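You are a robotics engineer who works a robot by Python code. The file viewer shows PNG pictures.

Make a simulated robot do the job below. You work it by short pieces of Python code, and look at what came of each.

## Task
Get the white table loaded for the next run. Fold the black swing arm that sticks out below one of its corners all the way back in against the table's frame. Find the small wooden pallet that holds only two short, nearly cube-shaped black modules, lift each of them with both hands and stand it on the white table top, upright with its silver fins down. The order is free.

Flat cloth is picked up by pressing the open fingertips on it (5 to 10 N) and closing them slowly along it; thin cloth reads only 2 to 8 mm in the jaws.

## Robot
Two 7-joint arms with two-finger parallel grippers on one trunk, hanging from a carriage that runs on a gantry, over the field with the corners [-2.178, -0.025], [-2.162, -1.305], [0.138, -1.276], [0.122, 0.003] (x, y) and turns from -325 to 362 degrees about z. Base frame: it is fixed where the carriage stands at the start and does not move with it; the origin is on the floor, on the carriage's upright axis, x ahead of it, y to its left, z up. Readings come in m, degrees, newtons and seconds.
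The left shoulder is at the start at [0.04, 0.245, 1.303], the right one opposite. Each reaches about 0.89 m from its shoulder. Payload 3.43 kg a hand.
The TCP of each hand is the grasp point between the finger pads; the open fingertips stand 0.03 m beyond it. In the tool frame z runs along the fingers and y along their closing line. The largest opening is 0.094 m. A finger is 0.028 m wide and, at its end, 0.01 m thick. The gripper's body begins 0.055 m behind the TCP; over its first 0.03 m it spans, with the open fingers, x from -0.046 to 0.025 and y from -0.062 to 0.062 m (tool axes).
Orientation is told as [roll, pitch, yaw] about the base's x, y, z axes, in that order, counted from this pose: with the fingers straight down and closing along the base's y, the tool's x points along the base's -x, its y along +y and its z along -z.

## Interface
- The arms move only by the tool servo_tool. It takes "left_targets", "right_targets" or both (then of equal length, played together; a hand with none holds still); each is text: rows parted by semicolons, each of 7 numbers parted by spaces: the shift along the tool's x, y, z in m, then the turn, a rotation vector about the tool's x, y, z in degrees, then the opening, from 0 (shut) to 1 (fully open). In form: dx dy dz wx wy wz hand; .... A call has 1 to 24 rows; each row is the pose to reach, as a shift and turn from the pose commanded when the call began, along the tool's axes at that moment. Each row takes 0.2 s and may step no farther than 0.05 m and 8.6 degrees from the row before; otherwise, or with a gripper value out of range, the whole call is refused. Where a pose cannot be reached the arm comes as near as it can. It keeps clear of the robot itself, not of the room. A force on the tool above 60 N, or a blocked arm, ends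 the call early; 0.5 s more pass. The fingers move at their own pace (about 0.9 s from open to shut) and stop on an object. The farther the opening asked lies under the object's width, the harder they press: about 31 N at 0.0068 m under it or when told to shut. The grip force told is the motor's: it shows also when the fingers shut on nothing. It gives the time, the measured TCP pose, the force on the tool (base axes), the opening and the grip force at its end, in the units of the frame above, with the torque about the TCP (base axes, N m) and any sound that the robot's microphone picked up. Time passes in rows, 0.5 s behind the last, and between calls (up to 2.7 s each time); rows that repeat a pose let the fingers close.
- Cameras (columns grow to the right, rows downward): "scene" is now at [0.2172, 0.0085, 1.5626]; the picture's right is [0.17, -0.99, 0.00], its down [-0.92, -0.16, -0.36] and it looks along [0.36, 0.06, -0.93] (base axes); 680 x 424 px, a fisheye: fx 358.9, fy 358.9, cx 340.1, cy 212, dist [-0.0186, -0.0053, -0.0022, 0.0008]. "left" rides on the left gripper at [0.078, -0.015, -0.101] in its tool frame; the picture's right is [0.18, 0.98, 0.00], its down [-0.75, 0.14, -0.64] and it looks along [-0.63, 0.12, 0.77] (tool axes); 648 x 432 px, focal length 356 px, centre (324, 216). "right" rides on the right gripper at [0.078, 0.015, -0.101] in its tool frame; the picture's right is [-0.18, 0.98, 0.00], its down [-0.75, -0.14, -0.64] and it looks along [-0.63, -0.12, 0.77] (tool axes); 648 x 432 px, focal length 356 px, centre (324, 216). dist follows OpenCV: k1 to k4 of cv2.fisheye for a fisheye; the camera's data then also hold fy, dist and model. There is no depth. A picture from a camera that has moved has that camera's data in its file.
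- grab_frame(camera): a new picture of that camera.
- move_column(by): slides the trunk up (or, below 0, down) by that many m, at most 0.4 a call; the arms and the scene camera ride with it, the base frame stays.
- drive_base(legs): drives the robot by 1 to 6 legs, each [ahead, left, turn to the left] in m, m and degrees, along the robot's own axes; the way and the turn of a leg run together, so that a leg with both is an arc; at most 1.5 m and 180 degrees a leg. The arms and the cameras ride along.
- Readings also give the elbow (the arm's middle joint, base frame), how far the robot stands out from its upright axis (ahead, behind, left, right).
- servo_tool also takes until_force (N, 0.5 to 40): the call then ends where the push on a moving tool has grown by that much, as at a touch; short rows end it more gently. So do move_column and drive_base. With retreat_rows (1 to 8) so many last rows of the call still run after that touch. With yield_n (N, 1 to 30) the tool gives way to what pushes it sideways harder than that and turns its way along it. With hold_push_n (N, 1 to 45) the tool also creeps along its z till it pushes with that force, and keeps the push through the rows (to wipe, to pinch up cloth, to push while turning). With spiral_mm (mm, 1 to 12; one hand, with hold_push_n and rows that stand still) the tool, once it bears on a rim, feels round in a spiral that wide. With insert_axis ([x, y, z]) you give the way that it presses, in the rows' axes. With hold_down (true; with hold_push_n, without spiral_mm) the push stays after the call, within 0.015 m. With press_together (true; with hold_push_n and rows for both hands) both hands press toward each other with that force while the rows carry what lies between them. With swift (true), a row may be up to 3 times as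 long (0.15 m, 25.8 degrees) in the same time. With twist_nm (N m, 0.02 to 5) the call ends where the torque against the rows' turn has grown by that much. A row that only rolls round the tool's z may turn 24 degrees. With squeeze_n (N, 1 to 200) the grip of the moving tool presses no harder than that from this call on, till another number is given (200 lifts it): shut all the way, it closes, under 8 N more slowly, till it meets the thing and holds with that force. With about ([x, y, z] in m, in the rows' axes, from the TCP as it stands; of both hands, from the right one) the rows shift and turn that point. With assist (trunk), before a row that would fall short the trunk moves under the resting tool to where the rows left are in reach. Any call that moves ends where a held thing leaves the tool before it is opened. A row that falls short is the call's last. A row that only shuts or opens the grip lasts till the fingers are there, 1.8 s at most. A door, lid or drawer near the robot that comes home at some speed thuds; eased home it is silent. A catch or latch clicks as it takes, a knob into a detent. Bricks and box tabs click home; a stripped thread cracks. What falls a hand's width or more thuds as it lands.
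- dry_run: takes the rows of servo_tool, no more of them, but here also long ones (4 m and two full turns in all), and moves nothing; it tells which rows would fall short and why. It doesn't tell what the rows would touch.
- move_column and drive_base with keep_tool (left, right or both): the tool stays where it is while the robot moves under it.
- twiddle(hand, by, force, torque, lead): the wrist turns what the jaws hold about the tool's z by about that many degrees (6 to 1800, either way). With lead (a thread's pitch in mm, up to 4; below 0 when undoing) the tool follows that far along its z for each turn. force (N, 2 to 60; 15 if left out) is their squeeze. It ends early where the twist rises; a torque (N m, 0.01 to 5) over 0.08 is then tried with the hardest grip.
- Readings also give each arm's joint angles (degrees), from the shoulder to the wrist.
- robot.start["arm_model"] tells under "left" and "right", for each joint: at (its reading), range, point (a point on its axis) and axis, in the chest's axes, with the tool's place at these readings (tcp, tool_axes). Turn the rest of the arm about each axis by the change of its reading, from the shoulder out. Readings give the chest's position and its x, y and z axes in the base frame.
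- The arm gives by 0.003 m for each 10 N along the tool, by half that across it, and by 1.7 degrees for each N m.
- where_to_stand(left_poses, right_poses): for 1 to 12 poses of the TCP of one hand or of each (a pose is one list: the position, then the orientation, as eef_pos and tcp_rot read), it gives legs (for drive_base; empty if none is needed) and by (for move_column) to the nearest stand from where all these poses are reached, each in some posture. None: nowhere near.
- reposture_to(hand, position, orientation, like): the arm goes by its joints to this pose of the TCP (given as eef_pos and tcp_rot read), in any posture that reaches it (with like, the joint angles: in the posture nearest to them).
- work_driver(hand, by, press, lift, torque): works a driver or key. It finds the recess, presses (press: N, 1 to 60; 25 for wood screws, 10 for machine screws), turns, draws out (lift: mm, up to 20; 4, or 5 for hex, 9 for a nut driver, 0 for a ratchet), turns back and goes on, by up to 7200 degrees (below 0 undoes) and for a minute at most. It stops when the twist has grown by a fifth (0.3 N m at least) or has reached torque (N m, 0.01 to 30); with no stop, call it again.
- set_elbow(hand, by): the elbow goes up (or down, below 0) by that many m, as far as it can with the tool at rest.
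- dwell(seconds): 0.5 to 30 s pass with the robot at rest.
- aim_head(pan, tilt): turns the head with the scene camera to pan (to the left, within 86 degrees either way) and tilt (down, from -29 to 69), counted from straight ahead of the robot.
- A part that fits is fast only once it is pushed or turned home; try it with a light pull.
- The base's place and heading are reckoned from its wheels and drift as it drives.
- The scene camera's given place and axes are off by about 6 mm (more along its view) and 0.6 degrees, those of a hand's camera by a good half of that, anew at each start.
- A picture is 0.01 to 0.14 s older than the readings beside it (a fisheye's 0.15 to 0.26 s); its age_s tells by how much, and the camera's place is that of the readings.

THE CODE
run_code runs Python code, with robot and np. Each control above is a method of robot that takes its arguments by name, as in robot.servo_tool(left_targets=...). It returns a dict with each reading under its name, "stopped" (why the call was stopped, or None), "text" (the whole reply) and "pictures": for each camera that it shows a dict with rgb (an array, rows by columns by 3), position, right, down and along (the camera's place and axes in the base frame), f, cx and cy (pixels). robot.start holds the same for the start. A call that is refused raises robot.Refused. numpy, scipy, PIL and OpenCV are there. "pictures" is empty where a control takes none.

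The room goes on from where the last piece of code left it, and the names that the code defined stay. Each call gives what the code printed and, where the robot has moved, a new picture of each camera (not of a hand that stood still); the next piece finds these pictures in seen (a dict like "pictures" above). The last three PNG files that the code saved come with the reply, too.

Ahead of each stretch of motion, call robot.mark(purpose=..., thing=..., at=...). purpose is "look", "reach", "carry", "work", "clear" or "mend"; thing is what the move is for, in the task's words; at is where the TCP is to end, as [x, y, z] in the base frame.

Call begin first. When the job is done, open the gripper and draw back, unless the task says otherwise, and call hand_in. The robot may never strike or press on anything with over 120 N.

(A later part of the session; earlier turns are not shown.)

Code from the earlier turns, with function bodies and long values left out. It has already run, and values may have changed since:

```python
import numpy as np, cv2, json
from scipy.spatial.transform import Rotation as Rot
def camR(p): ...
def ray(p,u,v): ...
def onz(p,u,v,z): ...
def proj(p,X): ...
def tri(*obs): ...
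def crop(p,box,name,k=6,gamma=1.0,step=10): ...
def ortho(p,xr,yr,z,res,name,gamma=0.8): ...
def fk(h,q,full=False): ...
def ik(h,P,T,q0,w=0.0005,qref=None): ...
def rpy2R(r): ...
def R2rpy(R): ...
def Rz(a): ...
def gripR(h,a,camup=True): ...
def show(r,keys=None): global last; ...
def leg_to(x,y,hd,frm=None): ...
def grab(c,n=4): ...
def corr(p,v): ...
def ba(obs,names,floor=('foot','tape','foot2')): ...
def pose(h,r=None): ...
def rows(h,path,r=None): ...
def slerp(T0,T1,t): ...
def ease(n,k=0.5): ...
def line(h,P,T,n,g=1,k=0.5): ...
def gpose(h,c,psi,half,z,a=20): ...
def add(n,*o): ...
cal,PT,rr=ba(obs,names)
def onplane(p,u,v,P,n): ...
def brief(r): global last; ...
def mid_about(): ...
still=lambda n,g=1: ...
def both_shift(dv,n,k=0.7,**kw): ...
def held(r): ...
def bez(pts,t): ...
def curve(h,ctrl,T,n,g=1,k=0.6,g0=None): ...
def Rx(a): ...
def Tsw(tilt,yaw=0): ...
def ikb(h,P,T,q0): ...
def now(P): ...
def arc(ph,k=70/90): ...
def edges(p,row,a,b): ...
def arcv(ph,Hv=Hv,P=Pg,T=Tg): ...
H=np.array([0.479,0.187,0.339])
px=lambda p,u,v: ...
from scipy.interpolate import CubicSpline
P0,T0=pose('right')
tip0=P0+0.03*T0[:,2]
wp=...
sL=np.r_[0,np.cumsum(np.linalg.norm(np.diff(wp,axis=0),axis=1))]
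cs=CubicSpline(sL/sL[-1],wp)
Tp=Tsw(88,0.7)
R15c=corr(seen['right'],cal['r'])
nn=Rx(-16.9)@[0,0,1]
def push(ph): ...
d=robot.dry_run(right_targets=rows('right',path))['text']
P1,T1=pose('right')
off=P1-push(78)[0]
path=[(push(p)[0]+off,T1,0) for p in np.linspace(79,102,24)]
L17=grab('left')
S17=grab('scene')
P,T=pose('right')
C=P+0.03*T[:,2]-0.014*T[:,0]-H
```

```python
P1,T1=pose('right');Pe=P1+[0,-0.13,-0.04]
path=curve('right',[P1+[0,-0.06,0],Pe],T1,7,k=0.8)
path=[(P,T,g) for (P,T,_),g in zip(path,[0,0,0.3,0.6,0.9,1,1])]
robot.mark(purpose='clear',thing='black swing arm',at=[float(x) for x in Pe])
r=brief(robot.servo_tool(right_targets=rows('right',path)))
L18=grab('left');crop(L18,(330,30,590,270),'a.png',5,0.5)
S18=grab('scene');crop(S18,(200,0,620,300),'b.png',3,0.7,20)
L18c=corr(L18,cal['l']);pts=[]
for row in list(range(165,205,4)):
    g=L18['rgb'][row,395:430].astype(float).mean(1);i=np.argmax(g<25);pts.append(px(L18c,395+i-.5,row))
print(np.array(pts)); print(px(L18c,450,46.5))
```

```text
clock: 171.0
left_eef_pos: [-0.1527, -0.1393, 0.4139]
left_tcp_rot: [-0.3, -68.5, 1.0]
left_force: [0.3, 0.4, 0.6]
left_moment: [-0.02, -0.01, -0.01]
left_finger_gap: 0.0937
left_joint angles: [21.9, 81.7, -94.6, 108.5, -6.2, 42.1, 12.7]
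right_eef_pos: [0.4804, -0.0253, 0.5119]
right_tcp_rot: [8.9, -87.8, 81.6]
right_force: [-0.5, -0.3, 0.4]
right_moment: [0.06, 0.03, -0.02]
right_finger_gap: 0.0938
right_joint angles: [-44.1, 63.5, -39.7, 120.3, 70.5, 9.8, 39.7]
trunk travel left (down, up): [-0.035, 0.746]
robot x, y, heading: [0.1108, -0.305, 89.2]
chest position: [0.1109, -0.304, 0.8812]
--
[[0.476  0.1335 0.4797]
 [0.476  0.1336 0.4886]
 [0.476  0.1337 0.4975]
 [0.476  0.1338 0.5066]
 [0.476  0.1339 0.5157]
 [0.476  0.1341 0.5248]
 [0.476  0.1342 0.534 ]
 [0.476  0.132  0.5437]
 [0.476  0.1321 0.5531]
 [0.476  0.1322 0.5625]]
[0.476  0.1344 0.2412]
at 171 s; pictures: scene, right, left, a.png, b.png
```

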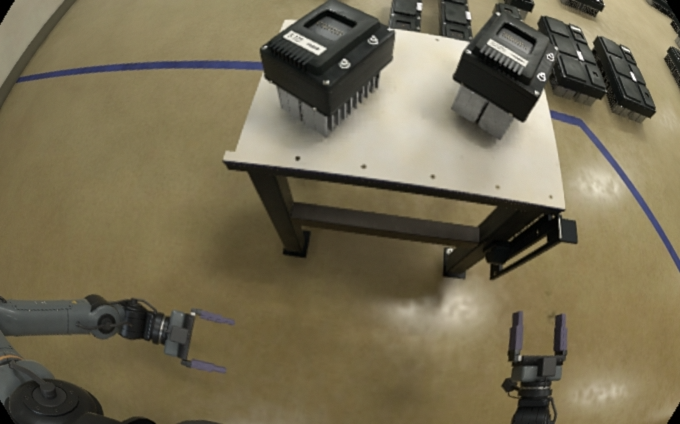

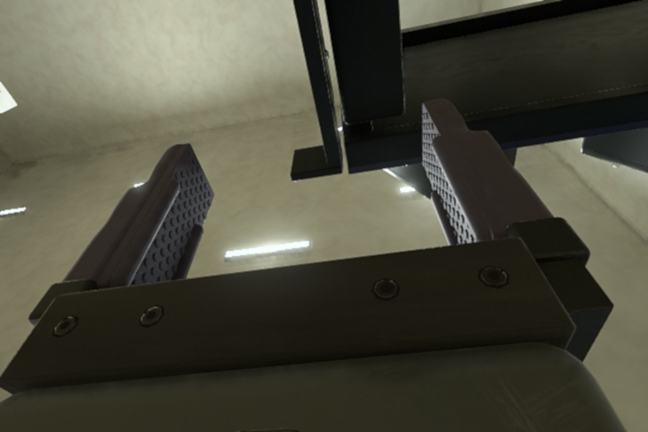

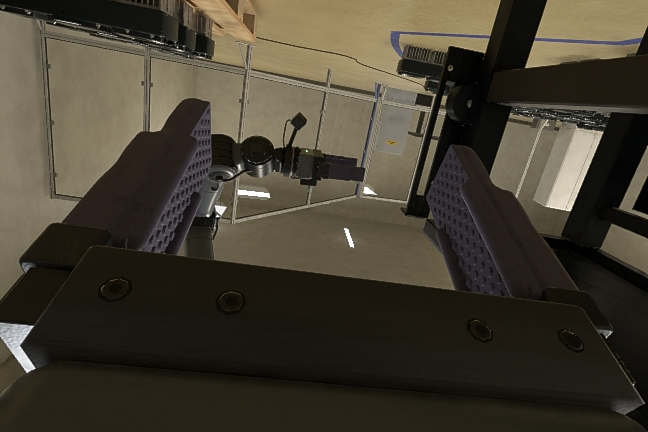

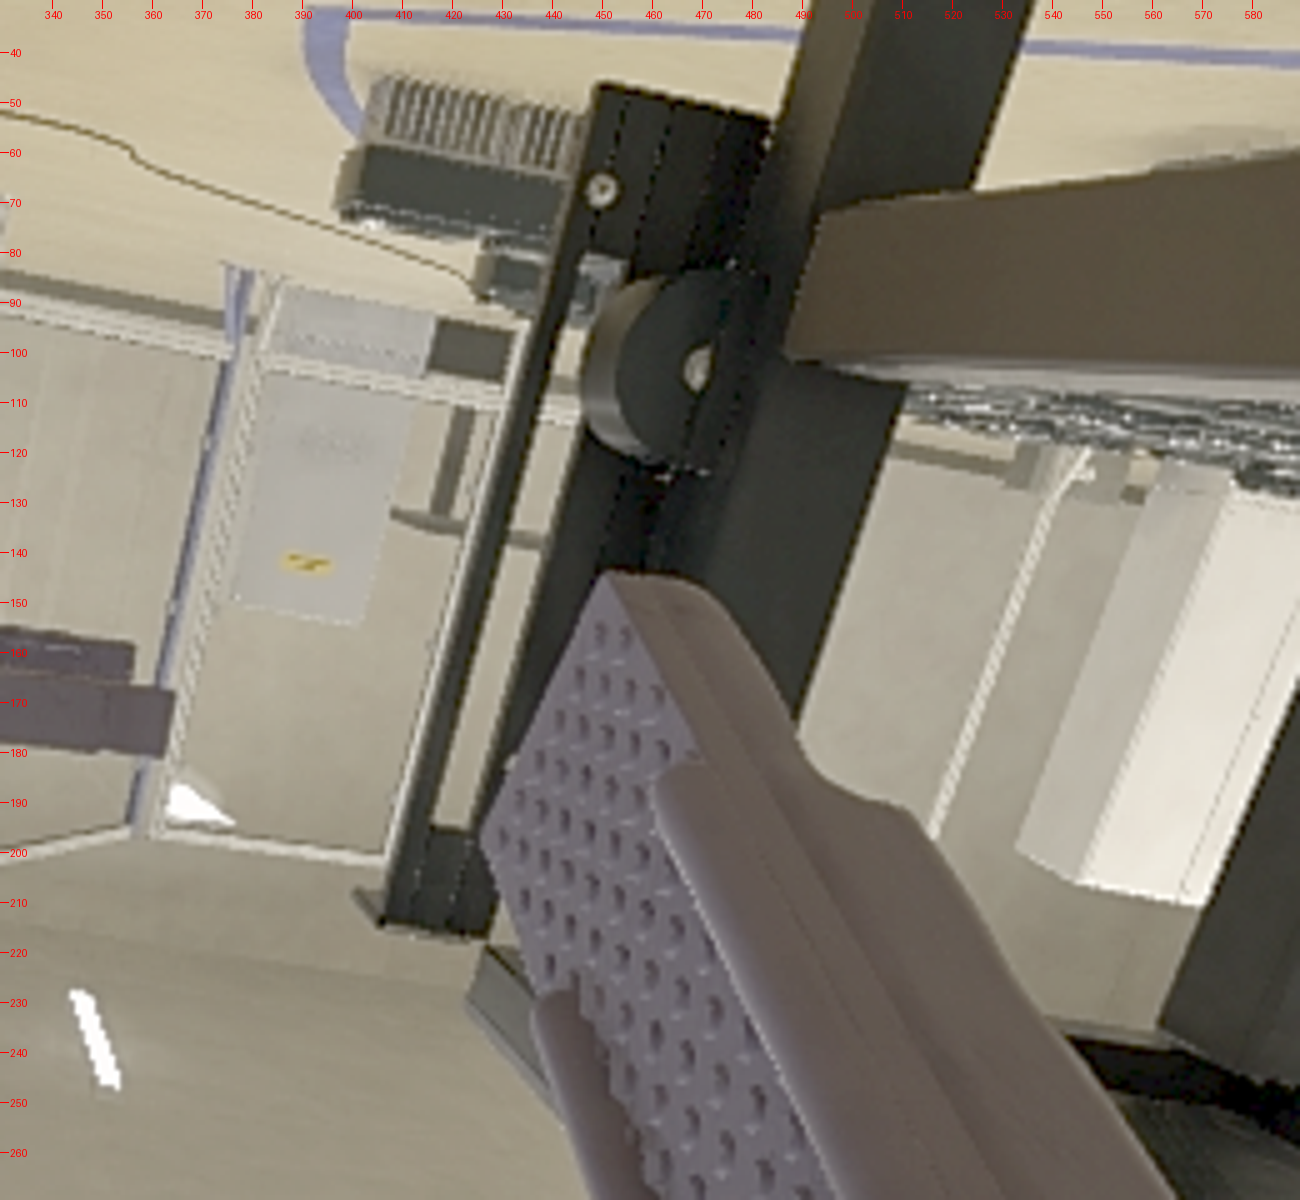

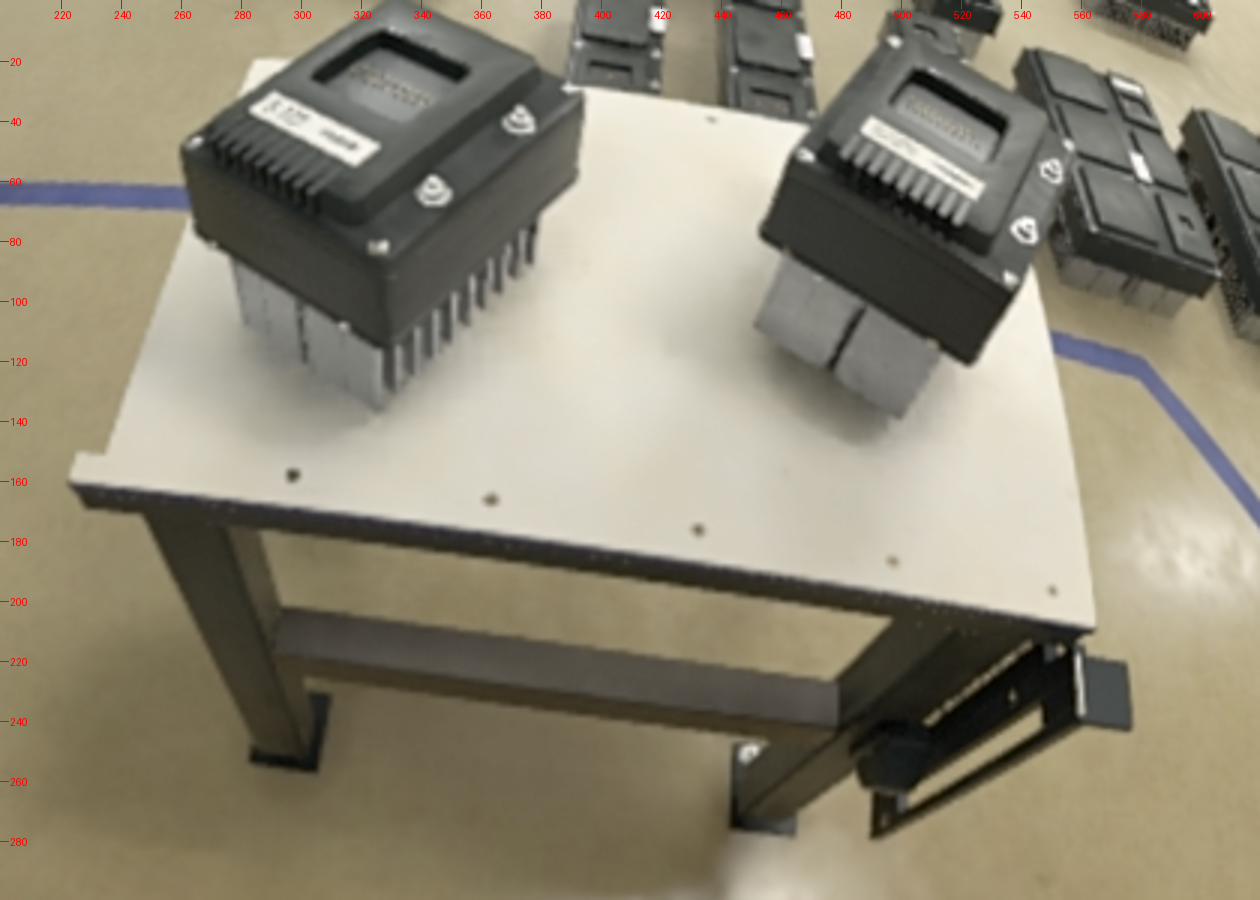

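Request:
hand_in()

```text
Handed in.
```

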